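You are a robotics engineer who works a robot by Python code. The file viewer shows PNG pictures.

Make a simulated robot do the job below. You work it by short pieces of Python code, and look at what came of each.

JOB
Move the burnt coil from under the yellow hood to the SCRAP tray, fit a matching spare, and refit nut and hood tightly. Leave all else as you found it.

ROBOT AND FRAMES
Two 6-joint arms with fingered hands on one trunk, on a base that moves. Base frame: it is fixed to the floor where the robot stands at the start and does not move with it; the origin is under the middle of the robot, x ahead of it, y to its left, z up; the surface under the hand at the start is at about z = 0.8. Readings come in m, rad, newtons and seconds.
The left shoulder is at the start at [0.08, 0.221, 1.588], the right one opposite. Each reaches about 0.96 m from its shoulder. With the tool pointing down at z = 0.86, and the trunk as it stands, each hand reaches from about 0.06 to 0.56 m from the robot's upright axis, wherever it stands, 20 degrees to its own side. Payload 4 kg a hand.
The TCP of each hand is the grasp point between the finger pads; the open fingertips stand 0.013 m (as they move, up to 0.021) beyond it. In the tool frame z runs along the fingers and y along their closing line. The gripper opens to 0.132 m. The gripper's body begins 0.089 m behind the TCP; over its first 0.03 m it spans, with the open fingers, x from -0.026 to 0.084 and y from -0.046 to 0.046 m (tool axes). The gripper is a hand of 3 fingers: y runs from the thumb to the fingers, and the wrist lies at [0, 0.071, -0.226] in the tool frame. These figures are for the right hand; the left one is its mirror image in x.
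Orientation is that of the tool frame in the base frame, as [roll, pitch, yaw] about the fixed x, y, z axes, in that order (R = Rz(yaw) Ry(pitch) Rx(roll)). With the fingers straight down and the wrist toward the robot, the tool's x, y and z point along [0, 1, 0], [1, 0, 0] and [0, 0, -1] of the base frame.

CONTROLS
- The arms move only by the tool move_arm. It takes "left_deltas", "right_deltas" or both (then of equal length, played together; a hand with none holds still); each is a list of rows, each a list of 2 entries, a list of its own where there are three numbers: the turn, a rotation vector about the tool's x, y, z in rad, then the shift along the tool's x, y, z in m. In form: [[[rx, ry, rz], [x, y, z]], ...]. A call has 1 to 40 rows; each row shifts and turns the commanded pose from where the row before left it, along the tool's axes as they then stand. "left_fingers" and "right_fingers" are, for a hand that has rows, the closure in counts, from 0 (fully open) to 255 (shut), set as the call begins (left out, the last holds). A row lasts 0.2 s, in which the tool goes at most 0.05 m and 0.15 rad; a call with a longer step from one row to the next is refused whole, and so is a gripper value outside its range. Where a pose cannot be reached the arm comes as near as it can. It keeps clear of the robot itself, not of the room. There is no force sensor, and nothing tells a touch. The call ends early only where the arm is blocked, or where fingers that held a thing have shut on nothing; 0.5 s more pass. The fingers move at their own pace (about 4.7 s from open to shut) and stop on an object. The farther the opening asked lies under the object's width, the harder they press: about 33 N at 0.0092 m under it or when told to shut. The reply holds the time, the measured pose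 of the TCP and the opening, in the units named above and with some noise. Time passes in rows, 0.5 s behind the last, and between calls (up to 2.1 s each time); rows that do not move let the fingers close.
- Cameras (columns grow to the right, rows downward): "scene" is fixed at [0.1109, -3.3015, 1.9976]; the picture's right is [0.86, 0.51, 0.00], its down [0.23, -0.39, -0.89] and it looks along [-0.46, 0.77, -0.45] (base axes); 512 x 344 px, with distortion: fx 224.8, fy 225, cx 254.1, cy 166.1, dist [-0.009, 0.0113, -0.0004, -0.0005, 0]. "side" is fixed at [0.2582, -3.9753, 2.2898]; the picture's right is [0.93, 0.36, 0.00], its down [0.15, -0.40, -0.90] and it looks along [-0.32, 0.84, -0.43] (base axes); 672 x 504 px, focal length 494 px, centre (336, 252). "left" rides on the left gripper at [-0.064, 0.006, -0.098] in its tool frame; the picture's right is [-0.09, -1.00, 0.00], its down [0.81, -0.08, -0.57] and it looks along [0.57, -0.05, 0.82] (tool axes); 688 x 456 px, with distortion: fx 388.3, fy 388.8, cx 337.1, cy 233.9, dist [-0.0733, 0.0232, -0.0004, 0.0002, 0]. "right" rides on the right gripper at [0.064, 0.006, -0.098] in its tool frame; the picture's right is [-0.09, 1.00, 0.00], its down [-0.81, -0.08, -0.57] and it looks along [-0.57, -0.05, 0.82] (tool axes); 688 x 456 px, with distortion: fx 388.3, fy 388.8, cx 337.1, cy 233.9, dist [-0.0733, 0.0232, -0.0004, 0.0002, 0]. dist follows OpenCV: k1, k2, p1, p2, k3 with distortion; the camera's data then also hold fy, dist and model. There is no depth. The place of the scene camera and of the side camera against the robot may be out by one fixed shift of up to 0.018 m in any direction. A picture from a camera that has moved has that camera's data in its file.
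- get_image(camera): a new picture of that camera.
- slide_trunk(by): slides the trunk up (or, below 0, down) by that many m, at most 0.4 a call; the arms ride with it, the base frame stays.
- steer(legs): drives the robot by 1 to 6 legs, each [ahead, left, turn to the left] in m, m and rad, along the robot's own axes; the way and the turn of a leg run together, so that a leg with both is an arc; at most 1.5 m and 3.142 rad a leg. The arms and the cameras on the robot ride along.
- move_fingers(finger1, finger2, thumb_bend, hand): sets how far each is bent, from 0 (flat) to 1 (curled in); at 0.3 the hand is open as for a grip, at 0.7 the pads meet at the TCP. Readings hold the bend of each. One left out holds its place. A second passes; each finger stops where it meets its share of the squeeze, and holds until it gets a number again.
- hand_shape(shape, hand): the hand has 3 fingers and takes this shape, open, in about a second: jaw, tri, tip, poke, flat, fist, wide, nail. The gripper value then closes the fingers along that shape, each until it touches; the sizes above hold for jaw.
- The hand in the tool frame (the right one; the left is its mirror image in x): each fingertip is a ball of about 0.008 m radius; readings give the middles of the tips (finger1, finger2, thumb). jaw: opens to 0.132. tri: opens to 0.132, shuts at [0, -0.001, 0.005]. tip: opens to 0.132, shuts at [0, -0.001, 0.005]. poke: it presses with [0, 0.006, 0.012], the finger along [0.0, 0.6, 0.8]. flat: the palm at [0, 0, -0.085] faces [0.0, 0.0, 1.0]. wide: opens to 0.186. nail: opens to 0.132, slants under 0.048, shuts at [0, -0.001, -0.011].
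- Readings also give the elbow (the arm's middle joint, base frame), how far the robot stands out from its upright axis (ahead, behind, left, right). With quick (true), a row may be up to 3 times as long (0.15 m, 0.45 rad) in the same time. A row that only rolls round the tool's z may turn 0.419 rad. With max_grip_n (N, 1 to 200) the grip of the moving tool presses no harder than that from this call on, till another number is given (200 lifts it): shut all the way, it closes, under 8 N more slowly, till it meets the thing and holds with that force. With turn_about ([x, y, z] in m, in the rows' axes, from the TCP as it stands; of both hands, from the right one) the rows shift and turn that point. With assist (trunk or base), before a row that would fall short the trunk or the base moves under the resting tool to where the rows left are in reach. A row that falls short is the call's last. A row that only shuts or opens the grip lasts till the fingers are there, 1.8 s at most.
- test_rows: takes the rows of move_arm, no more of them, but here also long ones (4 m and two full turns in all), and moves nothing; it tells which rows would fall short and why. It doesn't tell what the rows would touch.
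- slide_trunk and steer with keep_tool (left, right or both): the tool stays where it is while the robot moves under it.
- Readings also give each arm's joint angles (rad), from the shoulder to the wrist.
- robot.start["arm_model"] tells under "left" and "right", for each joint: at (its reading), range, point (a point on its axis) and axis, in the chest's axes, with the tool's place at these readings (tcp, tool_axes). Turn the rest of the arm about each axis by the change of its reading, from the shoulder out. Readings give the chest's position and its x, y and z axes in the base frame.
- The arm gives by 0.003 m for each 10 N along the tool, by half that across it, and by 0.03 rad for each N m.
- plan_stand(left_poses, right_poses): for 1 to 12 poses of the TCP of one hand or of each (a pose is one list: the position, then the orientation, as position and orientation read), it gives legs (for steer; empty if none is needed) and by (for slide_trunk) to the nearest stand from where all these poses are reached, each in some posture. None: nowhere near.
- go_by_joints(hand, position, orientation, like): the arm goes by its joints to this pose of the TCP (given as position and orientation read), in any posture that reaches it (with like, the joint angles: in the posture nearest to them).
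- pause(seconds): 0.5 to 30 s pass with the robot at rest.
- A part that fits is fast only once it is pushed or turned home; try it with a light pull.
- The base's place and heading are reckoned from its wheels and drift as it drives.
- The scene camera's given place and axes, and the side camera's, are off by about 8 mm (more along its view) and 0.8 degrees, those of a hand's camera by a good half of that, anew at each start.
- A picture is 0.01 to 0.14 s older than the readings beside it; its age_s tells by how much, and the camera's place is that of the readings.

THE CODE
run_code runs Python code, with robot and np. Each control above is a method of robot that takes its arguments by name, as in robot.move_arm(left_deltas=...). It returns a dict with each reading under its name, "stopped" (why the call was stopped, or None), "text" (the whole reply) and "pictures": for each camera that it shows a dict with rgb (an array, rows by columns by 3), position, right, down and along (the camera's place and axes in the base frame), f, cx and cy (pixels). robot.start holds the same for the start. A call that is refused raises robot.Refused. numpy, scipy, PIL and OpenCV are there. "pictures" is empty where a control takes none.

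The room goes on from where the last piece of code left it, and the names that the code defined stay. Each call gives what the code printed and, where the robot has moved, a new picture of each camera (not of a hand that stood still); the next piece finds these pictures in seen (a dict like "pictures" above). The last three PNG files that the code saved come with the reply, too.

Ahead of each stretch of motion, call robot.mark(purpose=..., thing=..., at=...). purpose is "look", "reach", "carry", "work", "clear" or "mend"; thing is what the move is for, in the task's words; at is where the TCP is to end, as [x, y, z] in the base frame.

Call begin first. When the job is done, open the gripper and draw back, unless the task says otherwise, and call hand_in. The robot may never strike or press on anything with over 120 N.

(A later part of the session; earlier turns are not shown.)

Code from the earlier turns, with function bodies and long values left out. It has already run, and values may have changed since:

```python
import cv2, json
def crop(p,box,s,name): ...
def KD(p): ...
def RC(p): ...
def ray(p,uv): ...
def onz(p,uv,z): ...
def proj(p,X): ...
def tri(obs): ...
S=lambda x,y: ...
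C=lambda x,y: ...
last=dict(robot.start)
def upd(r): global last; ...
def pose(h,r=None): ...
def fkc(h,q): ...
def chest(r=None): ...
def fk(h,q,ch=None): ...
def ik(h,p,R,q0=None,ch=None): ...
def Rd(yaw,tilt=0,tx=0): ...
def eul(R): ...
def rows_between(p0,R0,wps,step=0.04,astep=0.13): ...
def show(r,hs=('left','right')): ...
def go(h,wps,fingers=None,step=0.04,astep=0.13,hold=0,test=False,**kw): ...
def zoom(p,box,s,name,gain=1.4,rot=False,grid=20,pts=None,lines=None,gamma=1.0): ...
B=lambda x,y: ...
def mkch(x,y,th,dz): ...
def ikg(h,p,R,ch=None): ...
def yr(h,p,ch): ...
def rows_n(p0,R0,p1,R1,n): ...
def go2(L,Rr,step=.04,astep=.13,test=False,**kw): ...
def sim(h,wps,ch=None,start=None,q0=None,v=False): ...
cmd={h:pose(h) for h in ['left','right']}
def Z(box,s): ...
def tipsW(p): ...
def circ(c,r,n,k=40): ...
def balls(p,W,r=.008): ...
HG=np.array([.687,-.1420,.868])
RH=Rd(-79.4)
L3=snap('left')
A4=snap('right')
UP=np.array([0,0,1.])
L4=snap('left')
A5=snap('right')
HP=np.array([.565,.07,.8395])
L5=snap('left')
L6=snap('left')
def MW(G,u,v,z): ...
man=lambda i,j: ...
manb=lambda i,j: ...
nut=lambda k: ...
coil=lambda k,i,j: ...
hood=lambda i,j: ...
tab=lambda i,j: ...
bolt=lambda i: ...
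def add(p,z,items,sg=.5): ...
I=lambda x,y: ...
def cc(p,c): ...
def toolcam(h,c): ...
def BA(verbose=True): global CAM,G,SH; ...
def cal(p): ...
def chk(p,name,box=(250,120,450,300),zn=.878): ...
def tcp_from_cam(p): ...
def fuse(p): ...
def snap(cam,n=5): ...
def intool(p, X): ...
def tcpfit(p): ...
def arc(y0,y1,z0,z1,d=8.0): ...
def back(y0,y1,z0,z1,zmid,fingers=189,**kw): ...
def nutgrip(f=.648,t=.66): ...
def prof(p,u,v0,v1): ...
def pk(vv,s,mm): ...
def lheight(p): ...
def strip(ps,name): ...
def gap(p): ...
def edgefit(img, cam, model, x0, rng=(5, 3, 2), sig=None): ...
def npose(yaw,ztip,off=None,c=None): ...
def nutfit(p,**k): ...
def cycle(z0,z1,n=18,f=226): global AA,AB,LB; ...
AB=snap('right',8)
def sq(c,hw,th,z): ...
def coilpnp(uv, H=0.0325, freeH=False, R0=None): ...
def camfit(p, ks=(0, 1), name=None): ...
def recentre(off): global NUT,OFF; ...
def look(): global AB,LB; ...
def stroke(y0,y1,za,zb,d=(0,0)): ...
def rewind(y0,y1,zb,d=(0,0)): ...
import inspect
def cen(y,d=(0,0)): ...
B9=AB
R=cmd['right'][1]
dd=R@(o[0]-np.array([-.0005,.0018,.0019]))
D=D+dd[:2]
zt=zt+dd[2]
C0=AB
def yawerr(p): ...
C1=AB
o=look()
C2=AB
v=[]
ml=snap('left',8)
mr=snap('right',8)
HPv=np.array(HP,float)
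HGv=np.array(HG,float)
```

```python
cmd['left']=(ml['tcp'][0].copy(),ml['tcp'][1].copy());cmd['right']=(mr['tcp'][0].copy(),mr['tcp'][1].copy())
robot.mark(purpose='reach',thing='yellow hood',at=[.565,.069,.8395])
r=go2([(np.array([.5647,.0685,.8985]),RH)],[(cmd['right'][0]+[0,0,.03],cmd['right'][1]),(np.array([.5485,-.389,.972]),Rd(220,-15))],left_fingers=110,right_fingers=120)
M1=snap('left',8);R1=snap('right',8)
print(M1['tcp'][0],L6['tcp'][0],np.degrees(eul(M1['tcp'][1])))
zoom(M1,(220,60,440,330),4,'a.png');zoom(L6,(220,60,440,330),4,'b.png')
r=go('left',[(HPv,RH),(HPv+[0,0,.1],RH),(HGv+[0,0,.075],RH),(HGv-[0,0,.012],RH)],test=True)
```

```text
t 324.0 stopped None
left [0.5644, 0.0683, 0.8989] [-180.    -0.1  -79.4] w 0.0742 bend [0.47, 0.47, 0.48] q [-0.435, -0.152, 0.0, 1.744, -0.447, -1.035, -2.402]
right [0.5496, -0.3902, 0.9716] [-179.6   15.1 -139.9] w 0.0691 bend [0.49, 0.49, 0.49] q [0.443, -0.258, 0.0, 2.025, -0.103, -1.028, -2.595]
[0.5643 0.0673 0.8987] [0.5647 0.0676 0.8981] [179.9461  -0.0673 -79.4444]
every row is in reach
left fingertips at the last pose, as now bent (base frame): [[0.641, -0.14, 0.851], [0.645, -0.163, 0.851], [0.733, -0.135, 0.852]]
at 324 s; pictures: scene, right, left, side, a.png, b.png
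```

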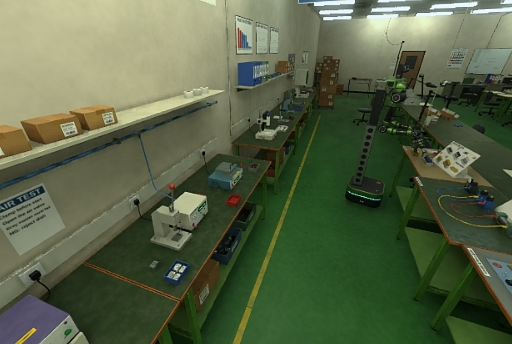

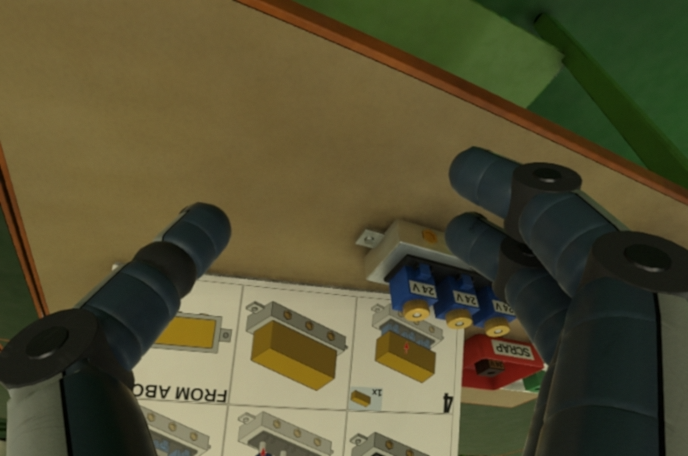

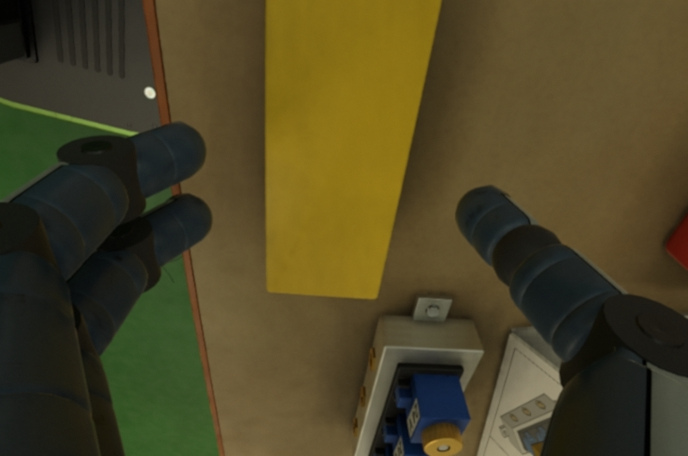

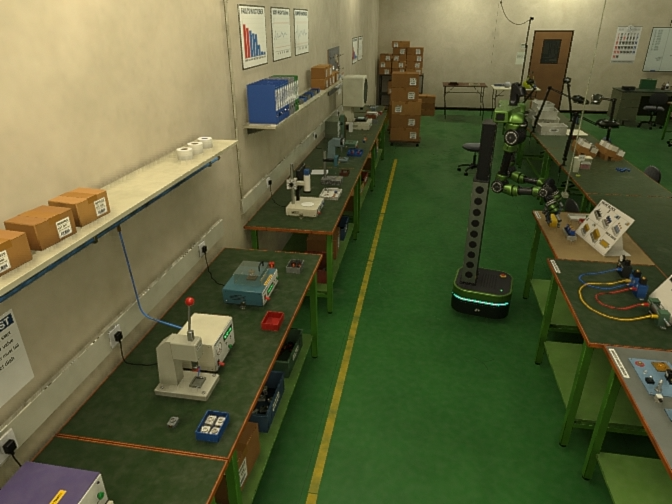

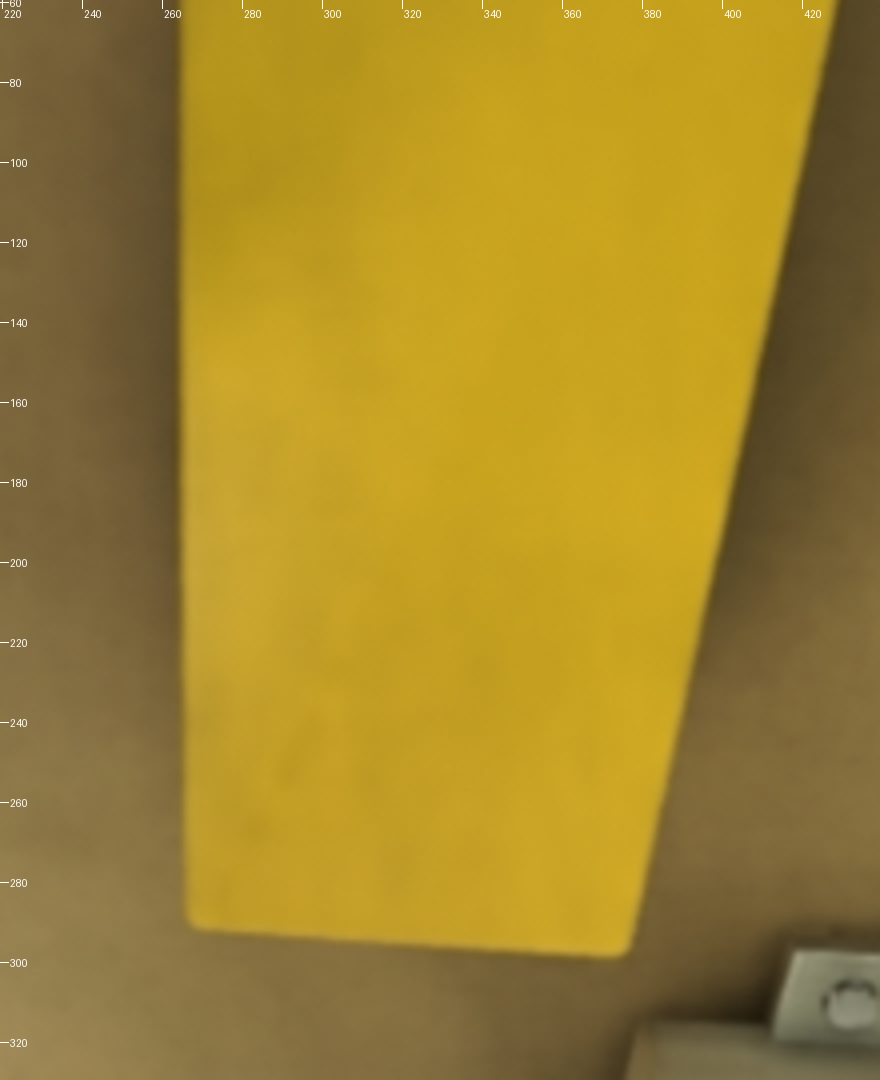

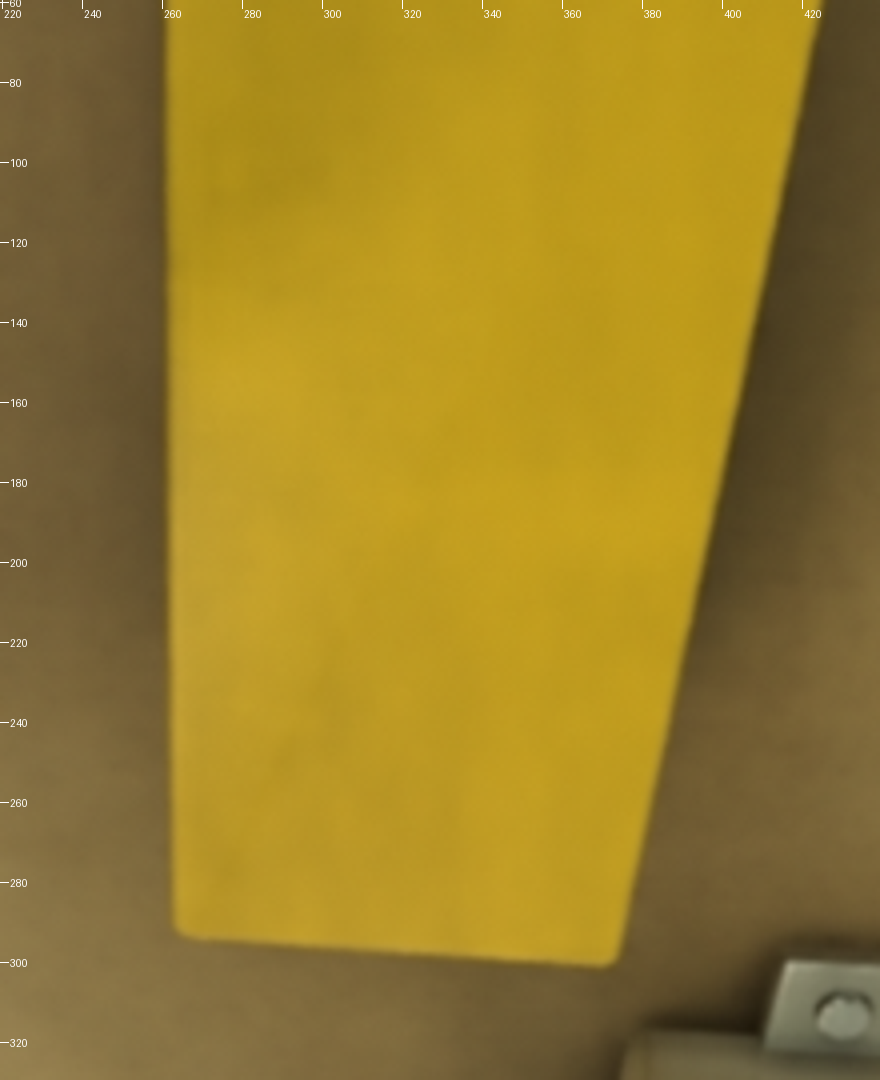

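```python
r=go2([(np.array([.5657,.0695,.8395]),RH)],[(cmd['right'][0],cmd['right'][1])],step=.02,left_fingers=120,right_fingers=0)
go('left',[],fingers=255,hold=2,max_grip_n=200)
M2=snap('left',8);print(M2['tcp'][0],L5['tcp'][0],M2['tips'],L5['tips'])
zoom(M2,(180,230,460,456),4,'a.png');zoom(L5,(180,230,460,456),4,'b.png')
```

```text
t 325.1 stopped None
left [0.5671, 0.0684, 0.8392] [-180.    -0.1  -79.4] w 0.0697 bend [0.48, 0.49, 0.49] q [-0.429, -0.12, 0.0, 1.538, -0.499, -0.88, -2.313]
right [0.5491, -0.3903, 0.972] [-179.6   15.1 -139.9] w 0.1323 bend [0.3, 0.3, 0.29] q [0.443, -0.26, 0.0, 2.028, -0.105, -1.03, -2.595]
t 326.7 stopped None
left [0.5674, 0.0682, 0.8389] [-180.    -0.1  -79.4] w 0.0484 bend [0.55, 0.55, 0.55] q [-0.429, -0.119, 0.0, 1.536, -0.499, -0.878, -2.311]
[0.5669 0.0681 0.8385] [0.5646 0.0686 0.8398] [[-0.0115  0.0332  0.0045]
 [ 0.0119  0.0331  0.0055]
 [-0.0005 -0.0307  0.0034]] [[-0.0118  0.0328  0.0048]
 [ 0.0116  0.0331  0.0049]
 [-0.0001 -0.0312  0.0031]]
at 327 s; pictures: scene, right, left, side, a.png, b.png
```

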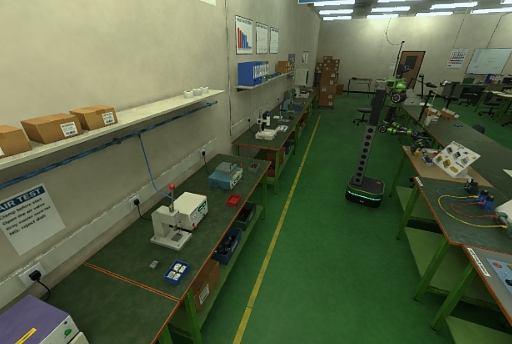

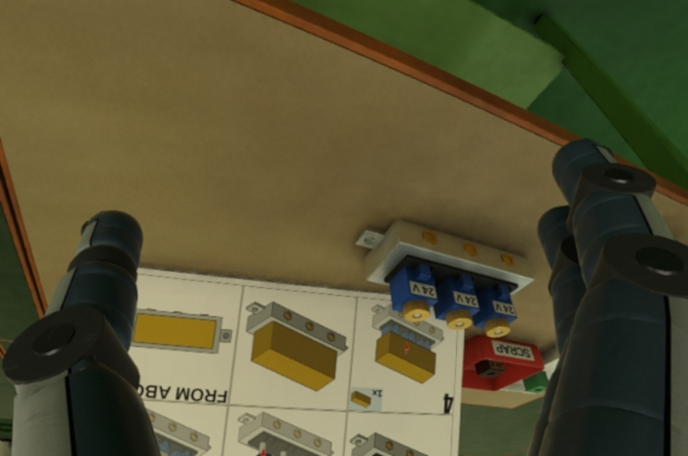

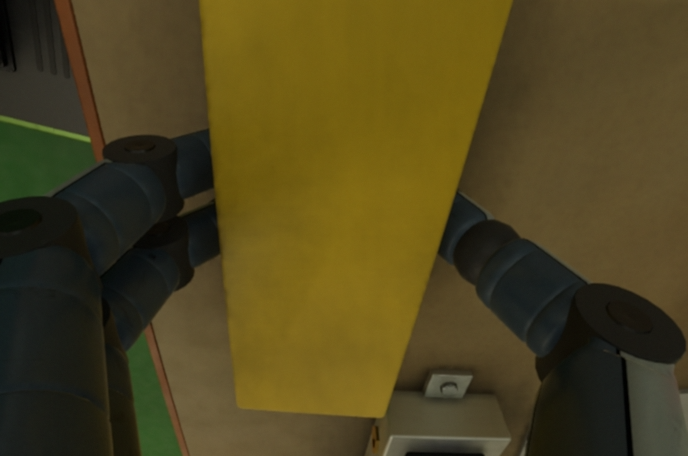

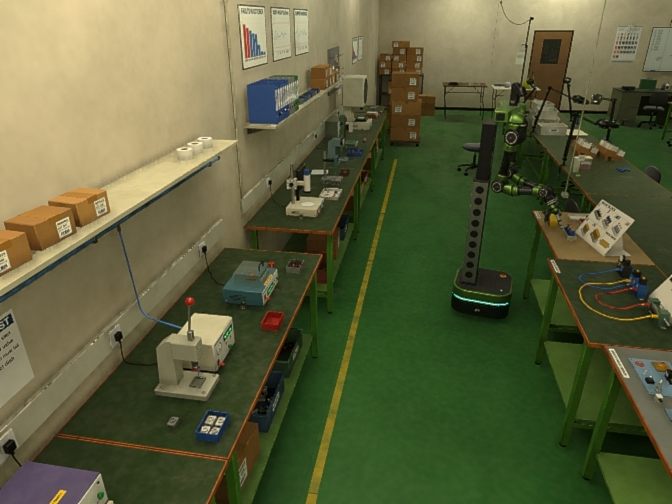

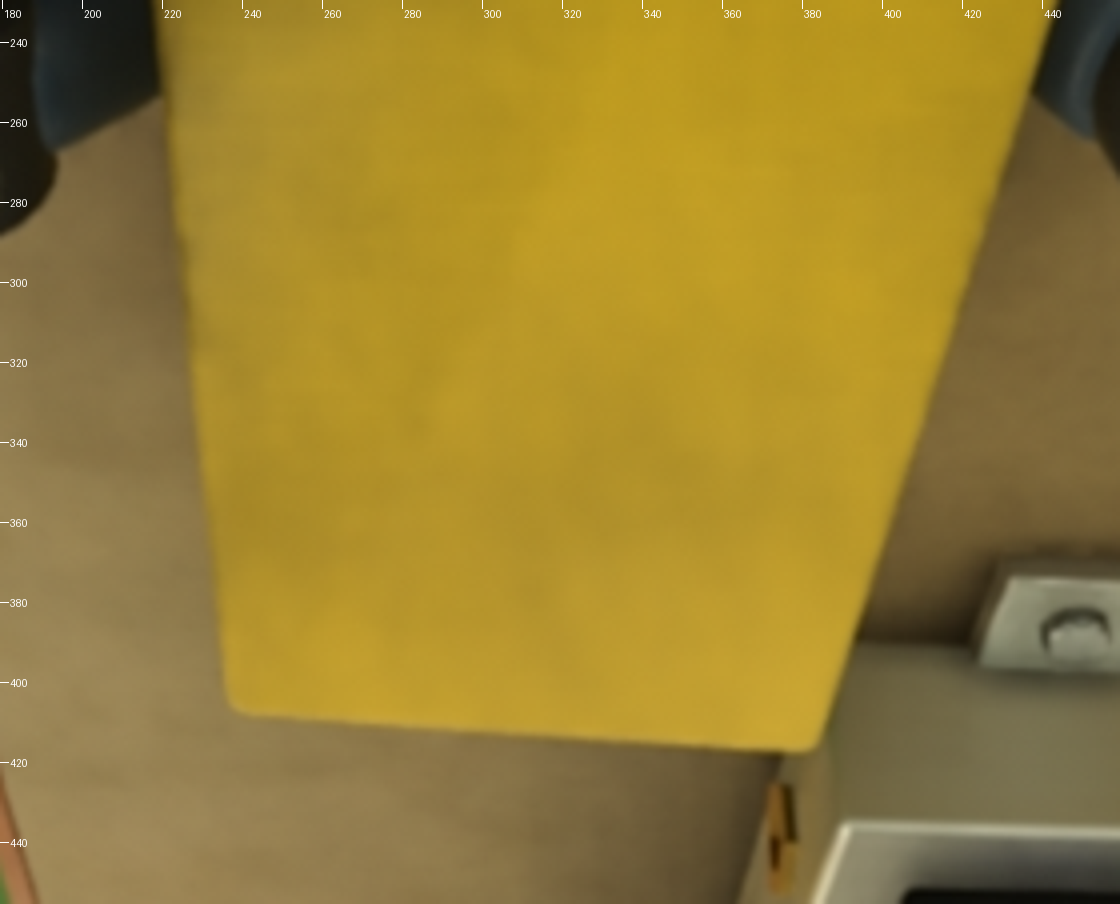

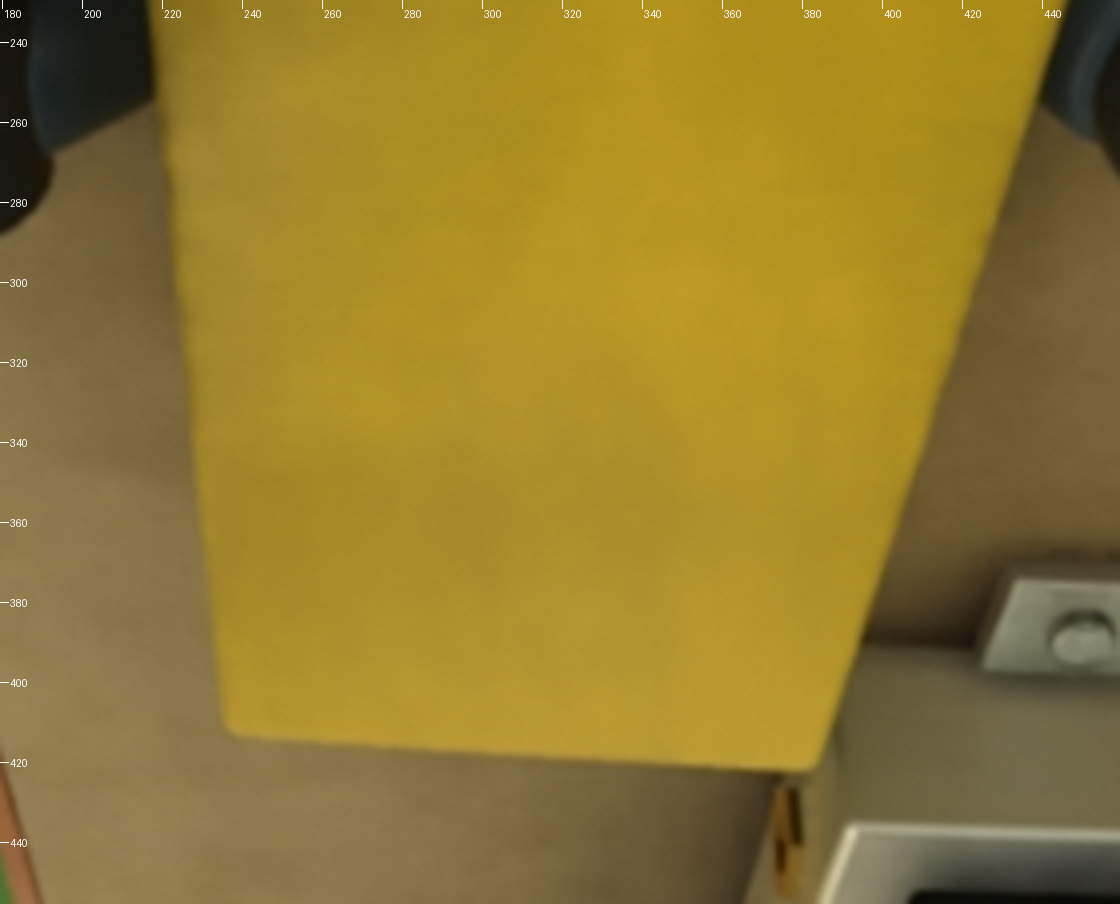

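```python
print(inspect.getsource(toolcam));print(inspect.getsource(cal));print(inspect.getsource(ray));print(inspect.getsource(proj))
from scipy.optimize import least_squares
from scipy.spatial.transform import Rotation as Rot
def yedge(p):
    a=p['rgbf'].astype(float);s=(a[...,0]+a[...,1]-2*a[...,2])/(a.sum(2)+1);s=cv2.GaussianBlur(s,(0,0),1.0)
    def sub(v,lo,hi,sg):
        g=sg*np.gradient(v);i=lo+g[lo:hi].argmax();return i+.5*(g[i-1]-g[i+1])/(g[i-1]-2*g[i]+g[i+1])
    L=[(sub(s[v],190,245,1),v) for v in list(range(10,120,10))+list(range(270,395,10))]
    Rr=[(sub(s[v],int(515-.31*v-15),int(515-.31*v+15),-1),v) for v in list(range(10,180,10))+list(range(270,370,10))]
    E=[(u,sub(s[:,u],392,440,-1)) for u in range(250,365,10)]
    return L,Rr,E
def hoodfit(p):
    c=toolcam('left',CAM['left']);L,Rr,E=yedge(p)
    def res(x):
        R=Rot.from_euler('xyz',[0,x[4],x[3]]).as_matrix();o=[]
        for pts,ax,val in((L,1,.0265),(Rr,1,-.0265),(E,0,.074)):
            for uv in pts:
                d=R.T@ray(c,uv) if ray.__code__.co_argcount==2 else R.T@ray(c,*uv)
                q=R.T@(c['position']-x[:3]);w=q-d*q[2]/d[2];o.append((w[ax]-val)*1e3)
        return o
    r=least_squares(res,[0,0,-.02,0,0],loss='soft_l1',f_scale=.2,x_scale=[1e-3]*3+[1e-2]*2)
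    return np.round(r.x[:3]*1e3,2),np.round(np.degrees(r.x[3:]),2),np.round(np.std(r.fun),3)
for k in ('L3','L4','L5','M2'): print(k,hoodfit(globals()[k]))
```

```text
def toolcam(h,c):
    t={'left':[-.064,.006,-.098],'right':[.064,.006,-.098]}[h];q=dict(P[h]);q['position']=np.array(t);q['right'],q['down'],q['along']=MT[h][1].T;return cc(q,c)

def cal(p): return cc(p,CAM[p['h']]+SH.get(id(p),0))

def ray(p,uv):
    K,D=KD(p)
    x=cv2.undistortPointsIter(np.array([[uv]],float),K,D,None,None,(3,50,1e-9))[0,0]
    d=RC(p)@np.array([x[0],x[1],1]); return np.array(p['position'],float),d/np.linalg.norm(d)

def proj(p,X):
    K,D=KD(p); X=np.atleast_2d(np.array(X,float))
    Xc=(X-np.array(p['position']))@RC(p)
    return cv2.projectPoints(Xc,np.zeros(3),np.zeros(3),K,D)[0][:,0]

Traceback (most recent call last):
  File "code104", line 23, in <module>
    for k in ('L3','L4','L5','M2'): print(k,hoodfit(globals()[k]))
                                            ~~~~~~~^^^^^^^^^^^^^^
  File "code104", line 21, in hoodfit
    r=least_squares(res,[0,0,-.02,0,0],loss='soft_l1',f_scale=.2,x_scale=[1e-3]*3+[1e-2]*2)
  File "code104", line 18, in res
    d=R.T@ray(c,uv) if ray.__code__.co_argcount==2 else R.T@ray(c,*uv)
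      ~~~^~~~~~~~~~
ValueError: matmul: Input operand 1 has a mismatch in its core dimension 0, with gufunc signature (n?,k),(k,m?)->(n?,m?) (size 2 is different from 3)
at 327 s; pictures: none, as the robot has not moved
```

```python
def hoodfit(p):
    c=toolcam('left',CAM['left']);L,Rr,E=yedge(p)
    S=[(np.array([ray(c,uv)[1] for uv in pts]),ax,val) for pts,ax,val in((L,1,.0265),(Rr,1,-.0265),(E,0,.074))]
    def res(x):
        R=Rot.from_euler('xyz',[0,x[4],x[3]]).as_matrix();o=[];q=R.T@(c['position']-x[:3])
        for d,ax,val in S:
            d=d@R;w=q-d*(q[2]/d[:,2])[:,None];o+=list((w[:,ax]-val)*1e3)
        return o
    r=least_squares(res,[0,0,-.02,0,0],loss='soft_l1',f_scale=.2,x_scale=[1e-3]*3+[1e-2]*2)
    return np.round(r.x[:3]*1e3,2),np.round(np.degrees(r.x[3:]),2),np.round(np.std(r.fun),3)
for k in ('L3','L4','L5','M2'): print(k,hoodfit(globals()[k]))
print(L3['tcp'][0],L4['tcp'][0],np.degrees(eul(L3['tcp'][1])),np.degrees(eul(L4['tcp'][1])))
```

```text
L3 (array([  0.52,   0.64, -22.3 ]), array([-0.05, -0.09]), np.float64(0.082))
L4 (array([  0.86,   0.81, -22.38]), array([ 0.04, -0.36]), np.float64(0.334))
L5 (array([ -0.23,   0.76, -22.38]), array([-0.18,  0.26]), np.float64(0.293))
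M2 (array([ -0.86,   0.81, -21.13]), array([-0.28, -0.05]), np.float64(0.356))
[ 0.6878 -0.1416  0.8674] [ 0.6873 -0.1431  0.8877] [179.695    0.2015 -79.3618] [179.7946   0.2315 -79.4578]
at 327 s; pictures: none, as the robot has not moved
```

```python
robot.mark(purpose='carry',thing='yellow hood',at=[.688,-.143,.868])
off=M2['tcp'][0]-cmd['left'][0];print(off)
T=np.array([.6878,-.1418,.8686])
go('left',[(np.array([.567,.068,.88]),RH,.021),(np.array([.585,.045,.925]),RH),(np.array([.62,-.02,.94]),RH),(np.array([.675,-.12,.938]),RH),(np.array([T[0],T[1],.93]),RH,.015),(np.array([T[0],T[1],.922]),RH)])
M3=snap('left',8);R3=snap('right',8);print(M3['tcp'][0],np.degrees(eul(M3['tcp'][1])),hoodfit(M3))
zoom(R3,(340,200,580,420),4,'a.png',gain=1.4)
```

```text
[ 0.0012 -0.0014 -0.001 ]
t 329.8 stopped None
left [0.6876, -0.1442, 0.9217] [-180.     0.1  -79.4] w 0.0484 bend [0.55, 0.55, 0.55] q [-0.696, 0.471, 0.0, 1.016, -0.597, -1.077, -2.082]
[ 0.6871 -0.1439  0.9214] [179.9808   0.0288 -79.429 ] (array([ -1.08,   0.88, -21.  ]), array([-0.24, -0.08]), np.float64(0.414))
at 330 s; pictures: scene, left, side, a.png
```

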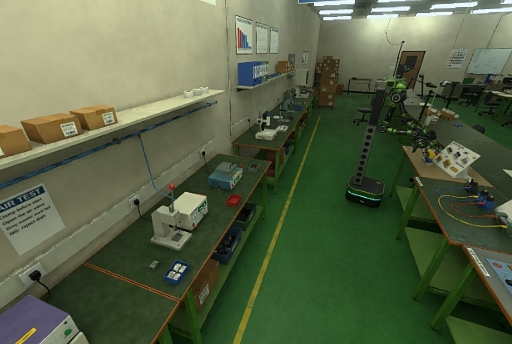

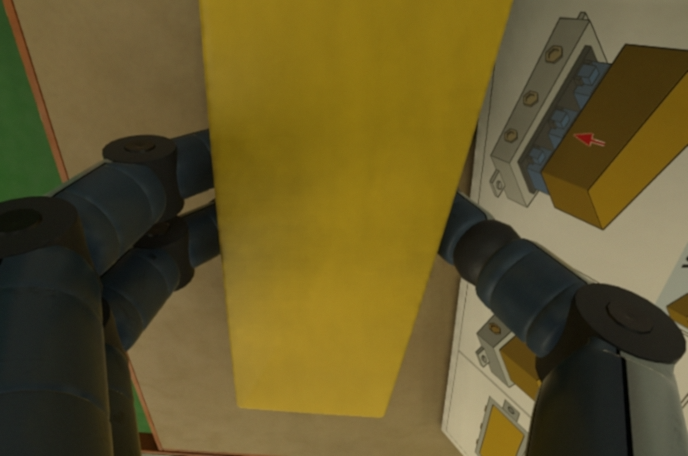

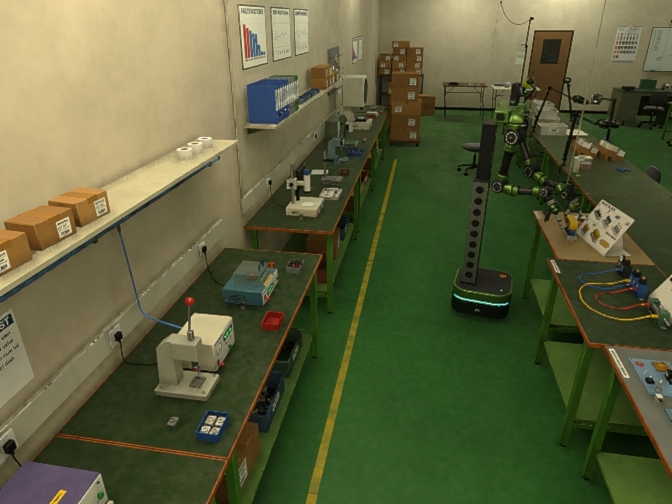

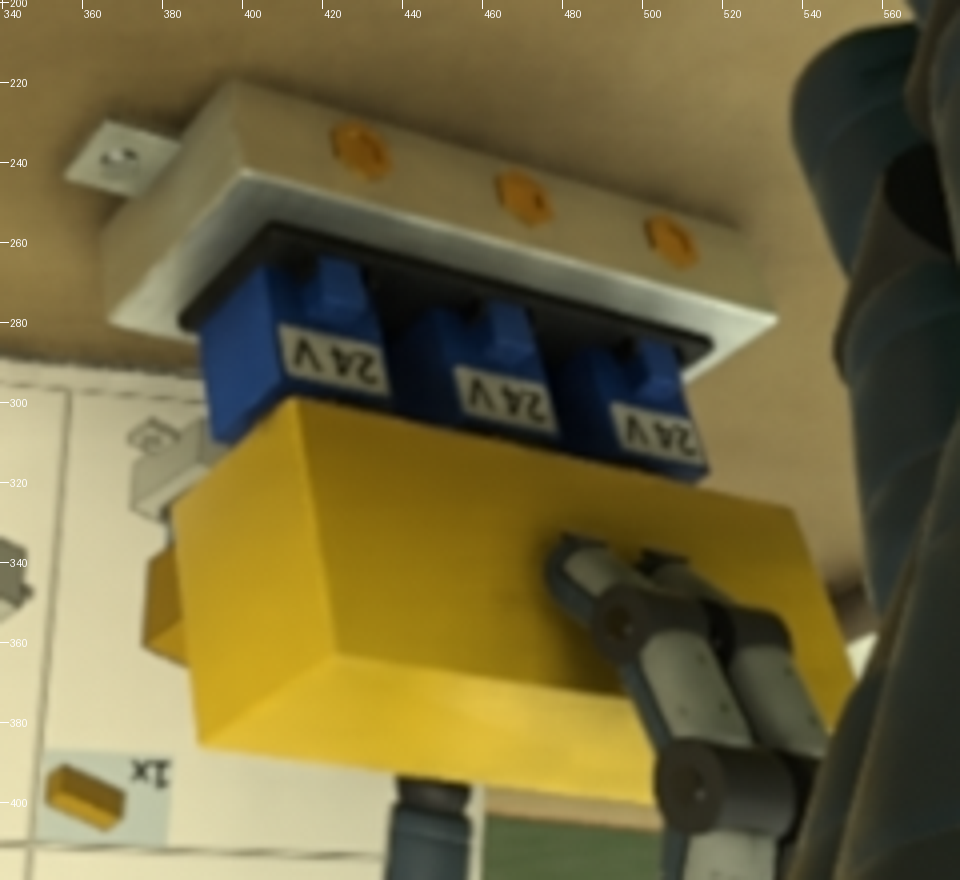

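```python
T=np.array([.6884,-.1412,.8686])
go('left',[(np.array([T[0],T[1],.889]),RH)],step=.009)
M4=snap('left',8);R4=snap('right',8);print(M4['tcp'][0],np.degrees(eul(M4['tcp'][1])),hoodfit(M4))
def shift(a,b,box):
    f=lambda p:cv2.GaussianBlur(p.get('rgbf',p['rgb']).astype(np.float32).mean(2),(0,0),.8)
    A=f(a)[box[1]:box[3],box[0]:box[2]];W=np.array([[1,0,box[0]],[0,1,box[1]]],np.float32)
    try: c,W=cv2.findTransformECC(A,f(b),W,cv2.MOTION_TRANSLATION,(3,100,1e-6),None,1)
    except Exception as e: return None
    return np.round(W[:,2]-box[:2],2),round(c,3)
for n,b in dict(bolt=(350,222,392,255),port=(415,222,520,252),card=(260,310,345,390),hoodcorner=(380,325,440,362),hoodnear=(385,268,425,300),hoodfar=(510,298,540,340)).items(): print(n,shift(A5,R4,b))
for n,b in dict(card=(520,40,680,240),edge=(0,0,90,150),cardlow=(455,380,530,450)).items(): print(n,shift(L4,M4,b))
zoom(R4,(340,200,580,420),4,'a.png',gain=1.4);zoom(A5,(340,200,580,420),4,'b.png',gain=1.4)
```

```text
t 331.2 stopped None
left [0.6865, -0.1429, 0.889] [-180.    -0.1  -79.4] w 0.0484 bend [0.55, 0.55, 0.55] q [-0.695, 0.501, 0.0, 0.869, -0.637, -0.981, -2.004]
[ 0.6865 -0.1433  0.889 ] [179.981   -0.0429 -79.4011] (array([  0.35,   0.83, -21.16]), array([-0.05, -0.83]), np.float64(0.476))
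bolt (array([4.38, 0.1 ]), 0.986)
port (array([4.47, 0.55]), 0.987)
card (array([ 3.28, -0.44]), 0.999)
hoodcorner (array([4.13, 0.79]), 0.992)
hoodnear (array([3.9 , 0.32]), 0.988)
hoodfar (array([5.06, 2.69]), 0.991)
card (array([-0.67, -2.59]), 0.996)
edge (array([ 2.49, -2.58]), 0.917)
cardlow (array([-0.14, -3.62]), 0.998)
at 331 s; pictures: scene, left, side, a.png, b.png
```

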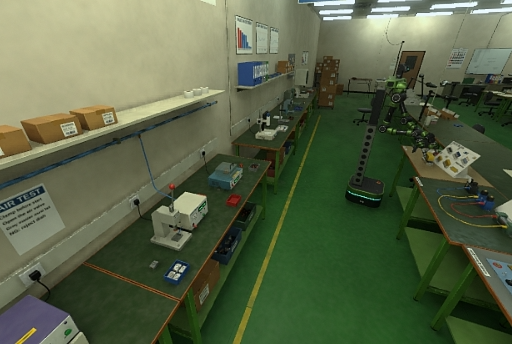

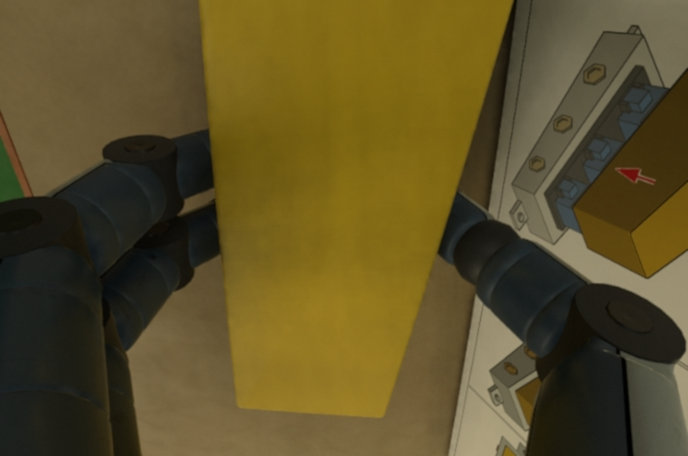

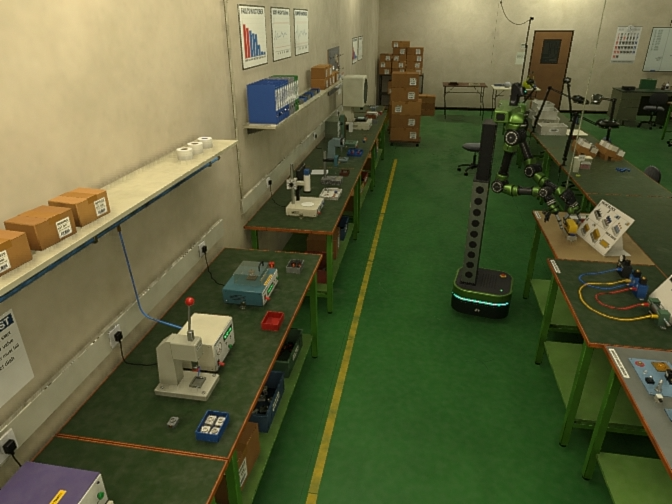

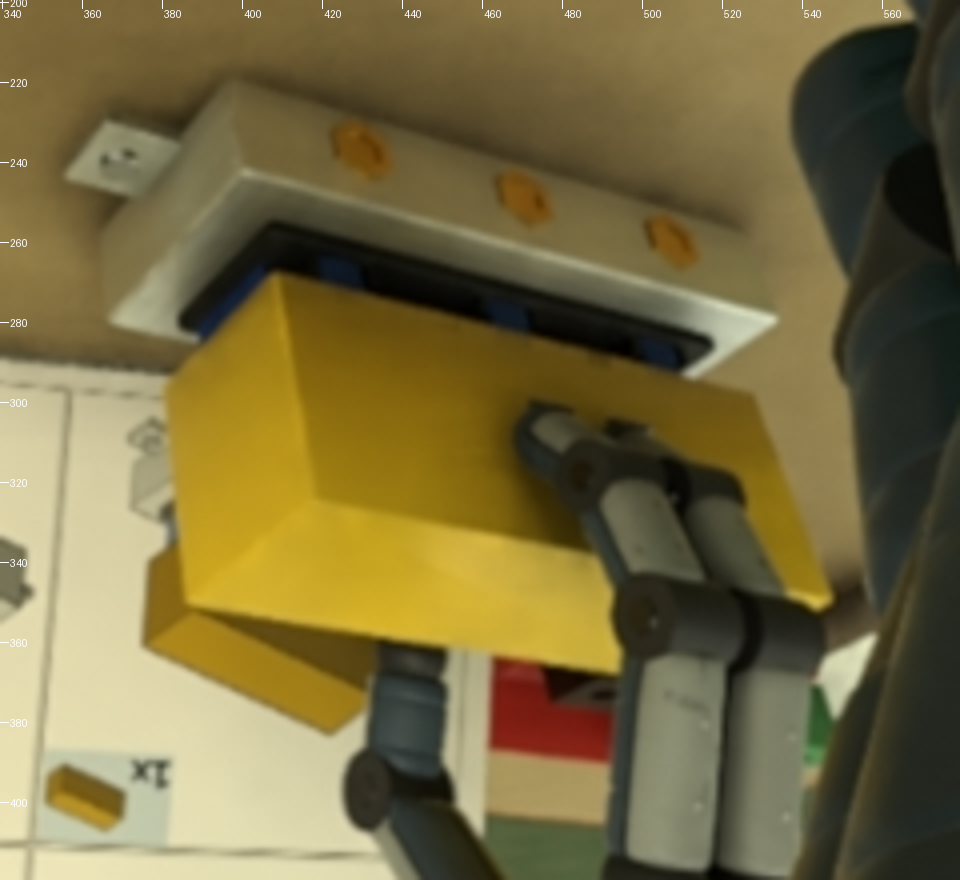

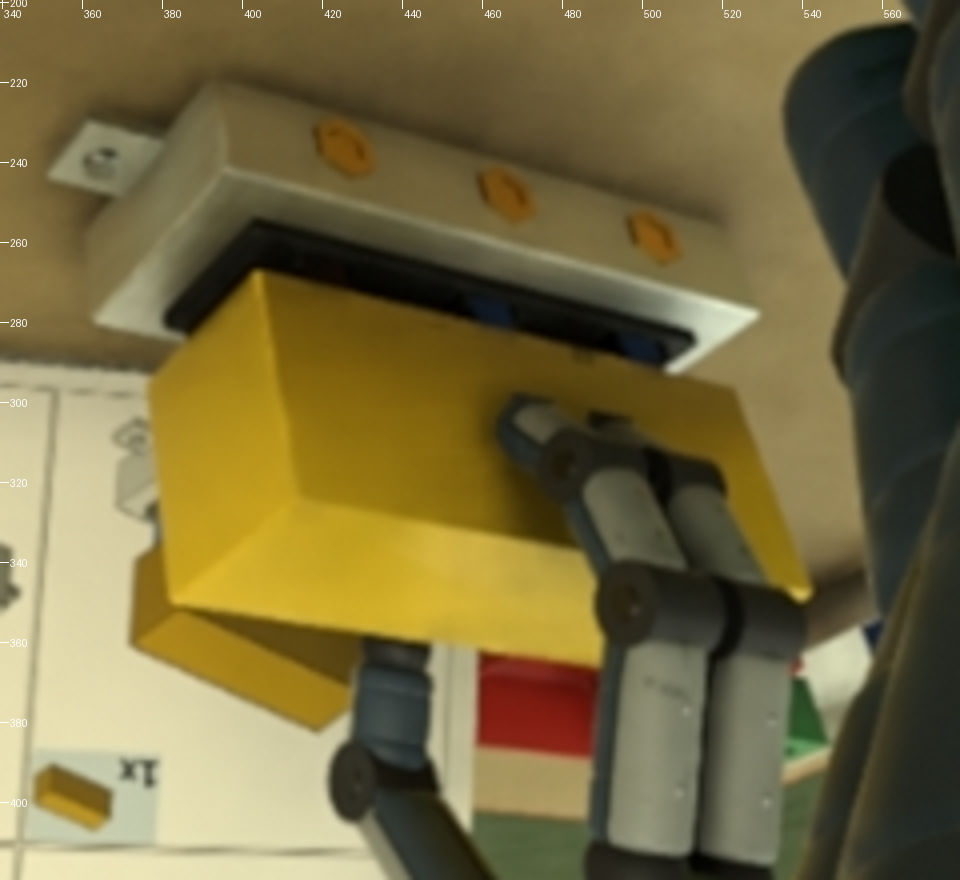

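```python
T=np.array([.6888,-.1406,.8686])
go('left',[(np.array([T[0],T[1],.879]),RH,.005),(T,RH,.0035)])
M5=snap('left',8);R5=snap('right',8);print(M5['tcp'][0],np.degrees(eul(M5['tcp'][1])),hoodfit(M5))
BX=dict(bolt=(350,222,392,255),port=(415,222,520,250),hoodtop=(376,300,425,338),hoodnear=(385,246,420,275),hoodend=(366,268,385,290),hoodfar=(500,272,530,295))
def cmp(Rn,Mn=None):
    for n,b in BX.items(): print(n,shift(A4,Rn,b))
    if Mn is not None:
        for n,b in dict(card=(540,40,680,240),cardlow=(465,380,530,450)).items(): print(n,shift(L3,Mn,b))
    zoom(Rn,(350,210,550,350),5,'a.png',gain=1.4);zoom(A4,(346,210,546,350),5,'b.png',gain=1.4)
cmp(R5,M5)
```

```text
t 332.9 stopped None
left [0.6897, -0.1415, 0.8743] [179.7  -0.1 -79.4] w 0.0487 bend [0.55, 0.55, 0.55] q [-0.688, 0.541, 0.0, 0.75, -0.663, -0.916, -1.957]
[ 0.6896 -0.1422  0.8742] [179.6659  -0.0834 -79.4196] (array([ -0.17,   0.47, -21.74]), array([-0.11, -0.5 ]), np.float64(0.197))
bolt (array([ 3.4 , -0.16]), 0.981)
port (array([3.56, 0.45]), 0.985)
hoodtop (array([-0.37,  5.89]), 0.794)
hoodnear (array([1.34, 0.81]), 0.955)
hoodend (array([ 3.57, -0.12]), 0.969)
hoodfar (array([0.89, 1.65]), 0.95)
card (array([-11.24, -12.36]), 0.943)
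cardlow (array([ -4.27, -12.81]), 0.956)
at 333 s; pictures: scene, left, side, a.png, b.png
```

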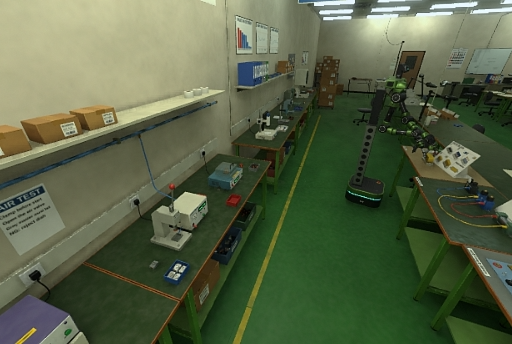

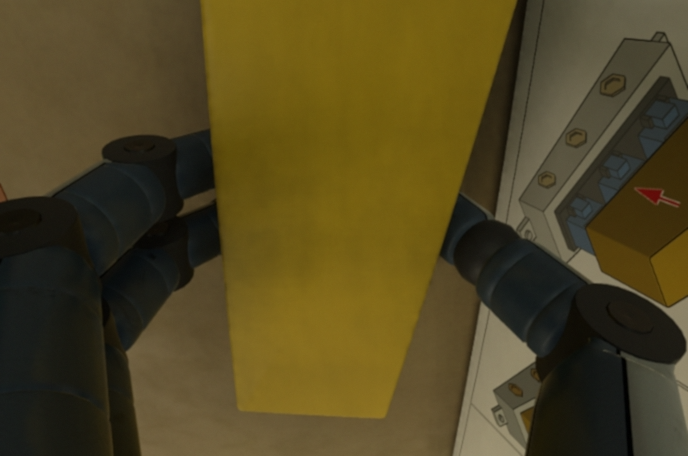

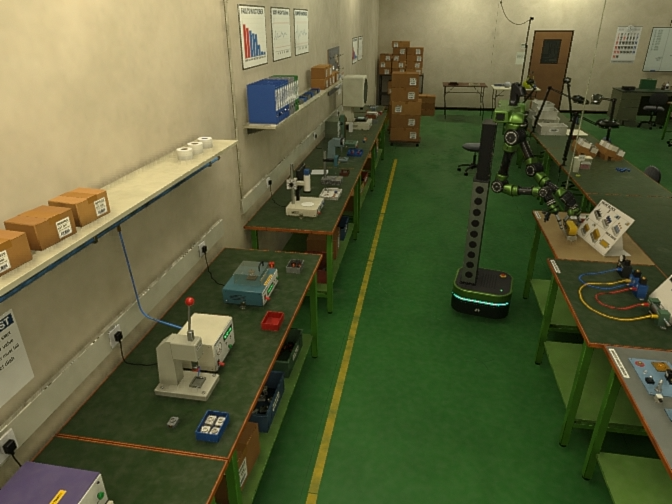

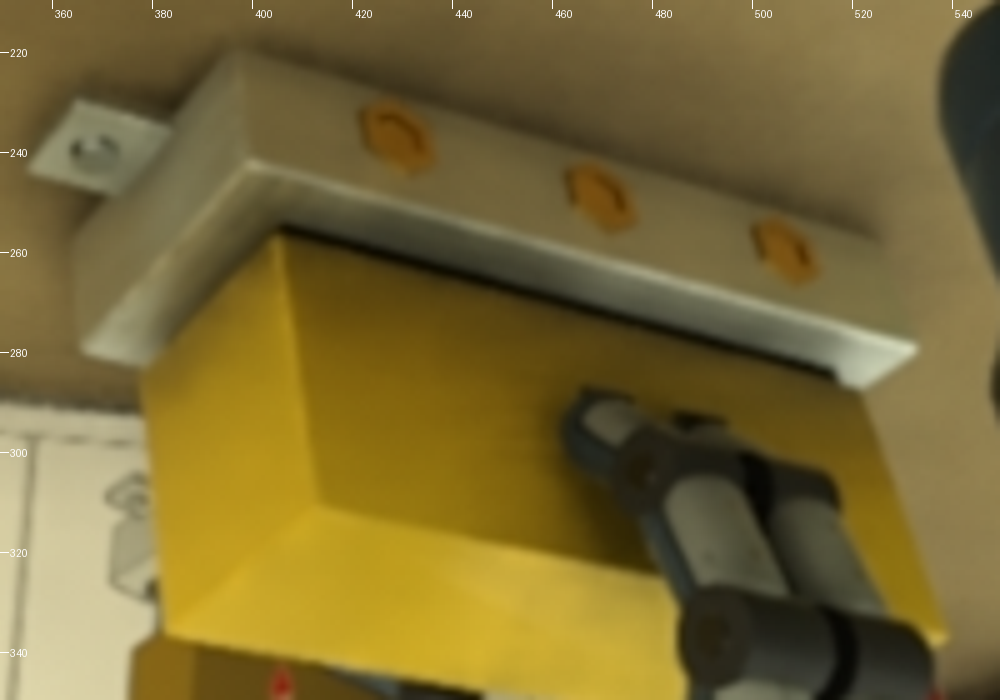

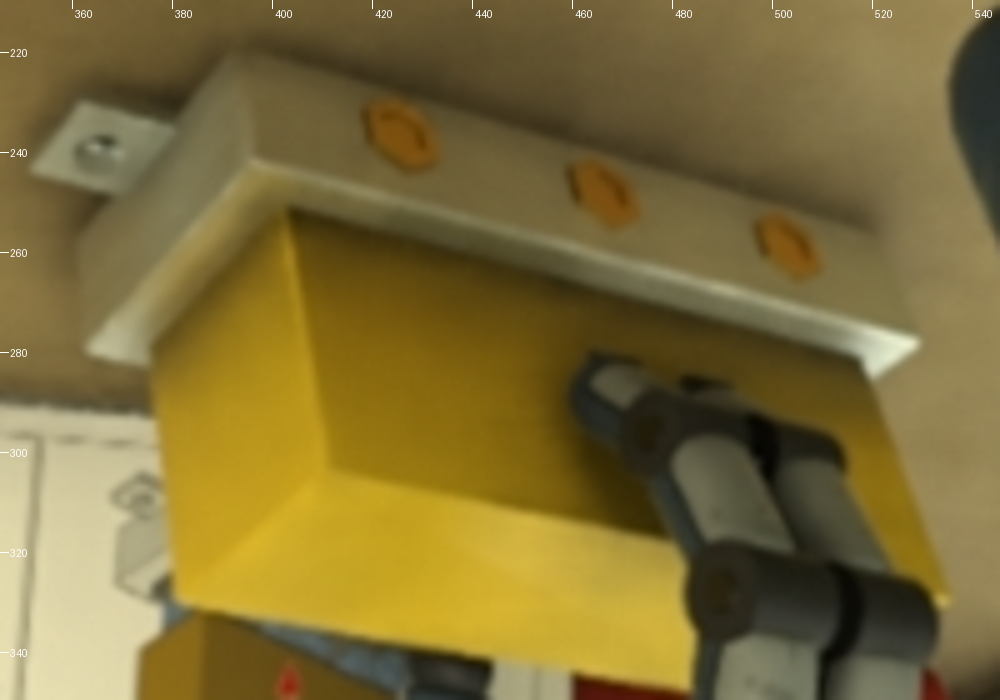

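```python
print({k:(np.round(v,4) if np.ndim(v)==0 else v) for k,v in G.items()})
```

```text
{'cx': np.float64(0.6873), 'cy': np.float64(-0.1433), 'th': np.float64(1.7602), 'z0': np.float64(0.8019), 'a': np.float64(0.0845), 'b': np.float64(0.0344), 'zm': np.float64(0.8296), 's': np.float64(0.0501), 'vs': np.float64(0.0041), 'zn': np.float64(0.8789), 'c': np.float64(0.0158), 'zc': np.float64(0.8678), 'ha': np.float64(0.074), 'hb': np.float64(0.0266), 'zh': np.float64(0.8884), 'ta': np.float64(0.1069), 'tb': np.float64(0.0119), 'tz': np.float64(0.8046), 'ba': np.float64(0.0971), 'bz': np.float64(0.8082)}
at 333 s; pictures: none, as the robot has not moved
```

```python
U_=MW(G,1,0,0)-MW(G,0,0,0);V_=MW(G,0,1,0)-MW(G,0,0,0)
def sg_(a,b,o,k=24,s0=.08,s1=.92):
    s=np.linspace(s0,s1,k)[:,None];X=a+(b-a)*s;return X,X+o*.001
def hoff(p,dz,name=None,zs=.0002):
    q=cal(p);im=p['rgbf'].astype(float);img={'y':(im[...,0]+im[...,1]-2*im[...,2])/(im.sum(2)+10)*150,'g':im[...,1],'b':im[...,2]}
    a,b,zm=G['a'],G['b'],G['zm'];c0=np.array(q['position'])
    def tr(M,x):
        R=Rot.from_rotvec(x[3:]).as_matrix();return [((m[0]-c0)@R.T+c0-x[:3],(m[1]-c0)@R.T+c0-x[:3],m[2],m[3]) for m in M]
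    Mm=[sg_(MW(G,-a,-b,zm),MW(G,a,-b,zm),-V_,40)+('b',-1),sg_(MW(G,-a,-b,zm),MW(G,-a,b,zm),-U_)+('b',-1),
        sg_(MW(G,-a,-b,G['z0']),MW(G,a,-b,G['z0']),-V_,40)+('b',-1),
        sg_(MW(G,-G['ta'],-G['tb'],G['z0']),MW(G,-G['ta'],G['tb'],G['z0']),-U_,12)+('b',-1),sg_(MW(G,-G['ta'],G['tb'],G['tz']),MW(G,-a,G['tb'],G['tz']),V_,12)+('b',-1),
        sg_(MW(G,a,-b,zm),MW(G,a,-b+.013,zm),U_,8,.2)+('b',-1),sg_(MW(G,-a,b,zm),MW(G,-a+.011,b,zm),V_,8,.2)+('b',-1)]
    x,e,T1=edgefit(img,q,lambda x:tr(Mm,x),np.zeros(6),(6,3,2),sig=[.003]*3+[.005]*3)
    ha,hb,zh=G['ha'],G['hb'],G['zh']
    H=[sg_(MW(G,-ha,hb,zm),MW(G,-ha,hb,zh),-U_,20,.25,.9)+('y',-1),sg_(MW(G,ha,-hb,zm),MW(G,ha,-hb,zh),U_,20,.15,.85)+('y',-1),
       sg_(MW(G,-ha,hb,zh),MW(G,-.03,hb,zh),V_,16,.1,.9)+('g',-1),sg_(MW(G,-ha,-hb,zh),MW(G,-.01,-hb,zh),-V_,20,.1,.9)+('g',-1),
       sg_(MW(G,-ha,-hb,zm),MW(G,-ha,-hb,zh),U_,20,.15,.9)+('g',-1)]
    y,e2,T2=edgefit(img,q,lambda y:tr([(m[0]+y,m[1]+y,m[2],m[3]) for m in H],x),np.array([0,0,dz]),(5,3,2),sig=[.01,.01,zs])
    if name: zoom(p,(345,210,555,380),5,name,pts=np.vstack([t[ok] for t,n,ok in T1+T2]))
    return np.round(np.array([y@U_,y@V_,y[2]])*1e3,2),round(e,2),round(e2,2)
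for k,dz in (('A2',0),('A3',0),('A4',0),('A5',.0203),('R4',.0204),('R5',.0062)): print(k,hoff(globals()[k],dz,zs=.00002),hoff(globals()[k],dz,name='a.png' if k=='A4' else 'b.png',zs=.005))
```

```text
A2 (array([ 1.22,  0.34, -0.  ]), np.float64(0.1), np.float64(0.13)) (array([ 5.09,  6.11, -3.95]), np.float64(0.1), np.float64(0.12))
A3 (array([ 1.1 ,  0.01, -0.  ]), np.float64(0.1), np.float64(0.16)) (array([ 5.17,  5.97, -4.04]), np.float64(0.1), np.float64(0.12))
A4 (array([ 1.07,  0.06, -0.  ]), np.float64(0.09), np.float64(0.14)) (array([ 5.26,  6.06, -4.12]), np.float64(0.09), np.float64(0.13))
A5 (array([-1.52, -1.72, 20.3 ]), np.float64(0.09), np.float64(0.12)) (array([ 3.9 ,  5.66, 16.01]), np.float64(0.09), np.float64(0.19))
R4 (array([-1.16, -2.05, 20.4 ]), np.float64(0.08), np.float64(0.07)) (array([ 3.89,  4.89, 16.17]), np.float64(0.08), np.float64(0.22))
R5 (array([0.26, 1.26, 6.2 ]), np.float64(0.08), np.float64(0.13)) (array([4.58, 7.7 , 1.91]), np.float64(0.08), np.float64(0.14))
at 333 s; pictures: a.png, b.png
```

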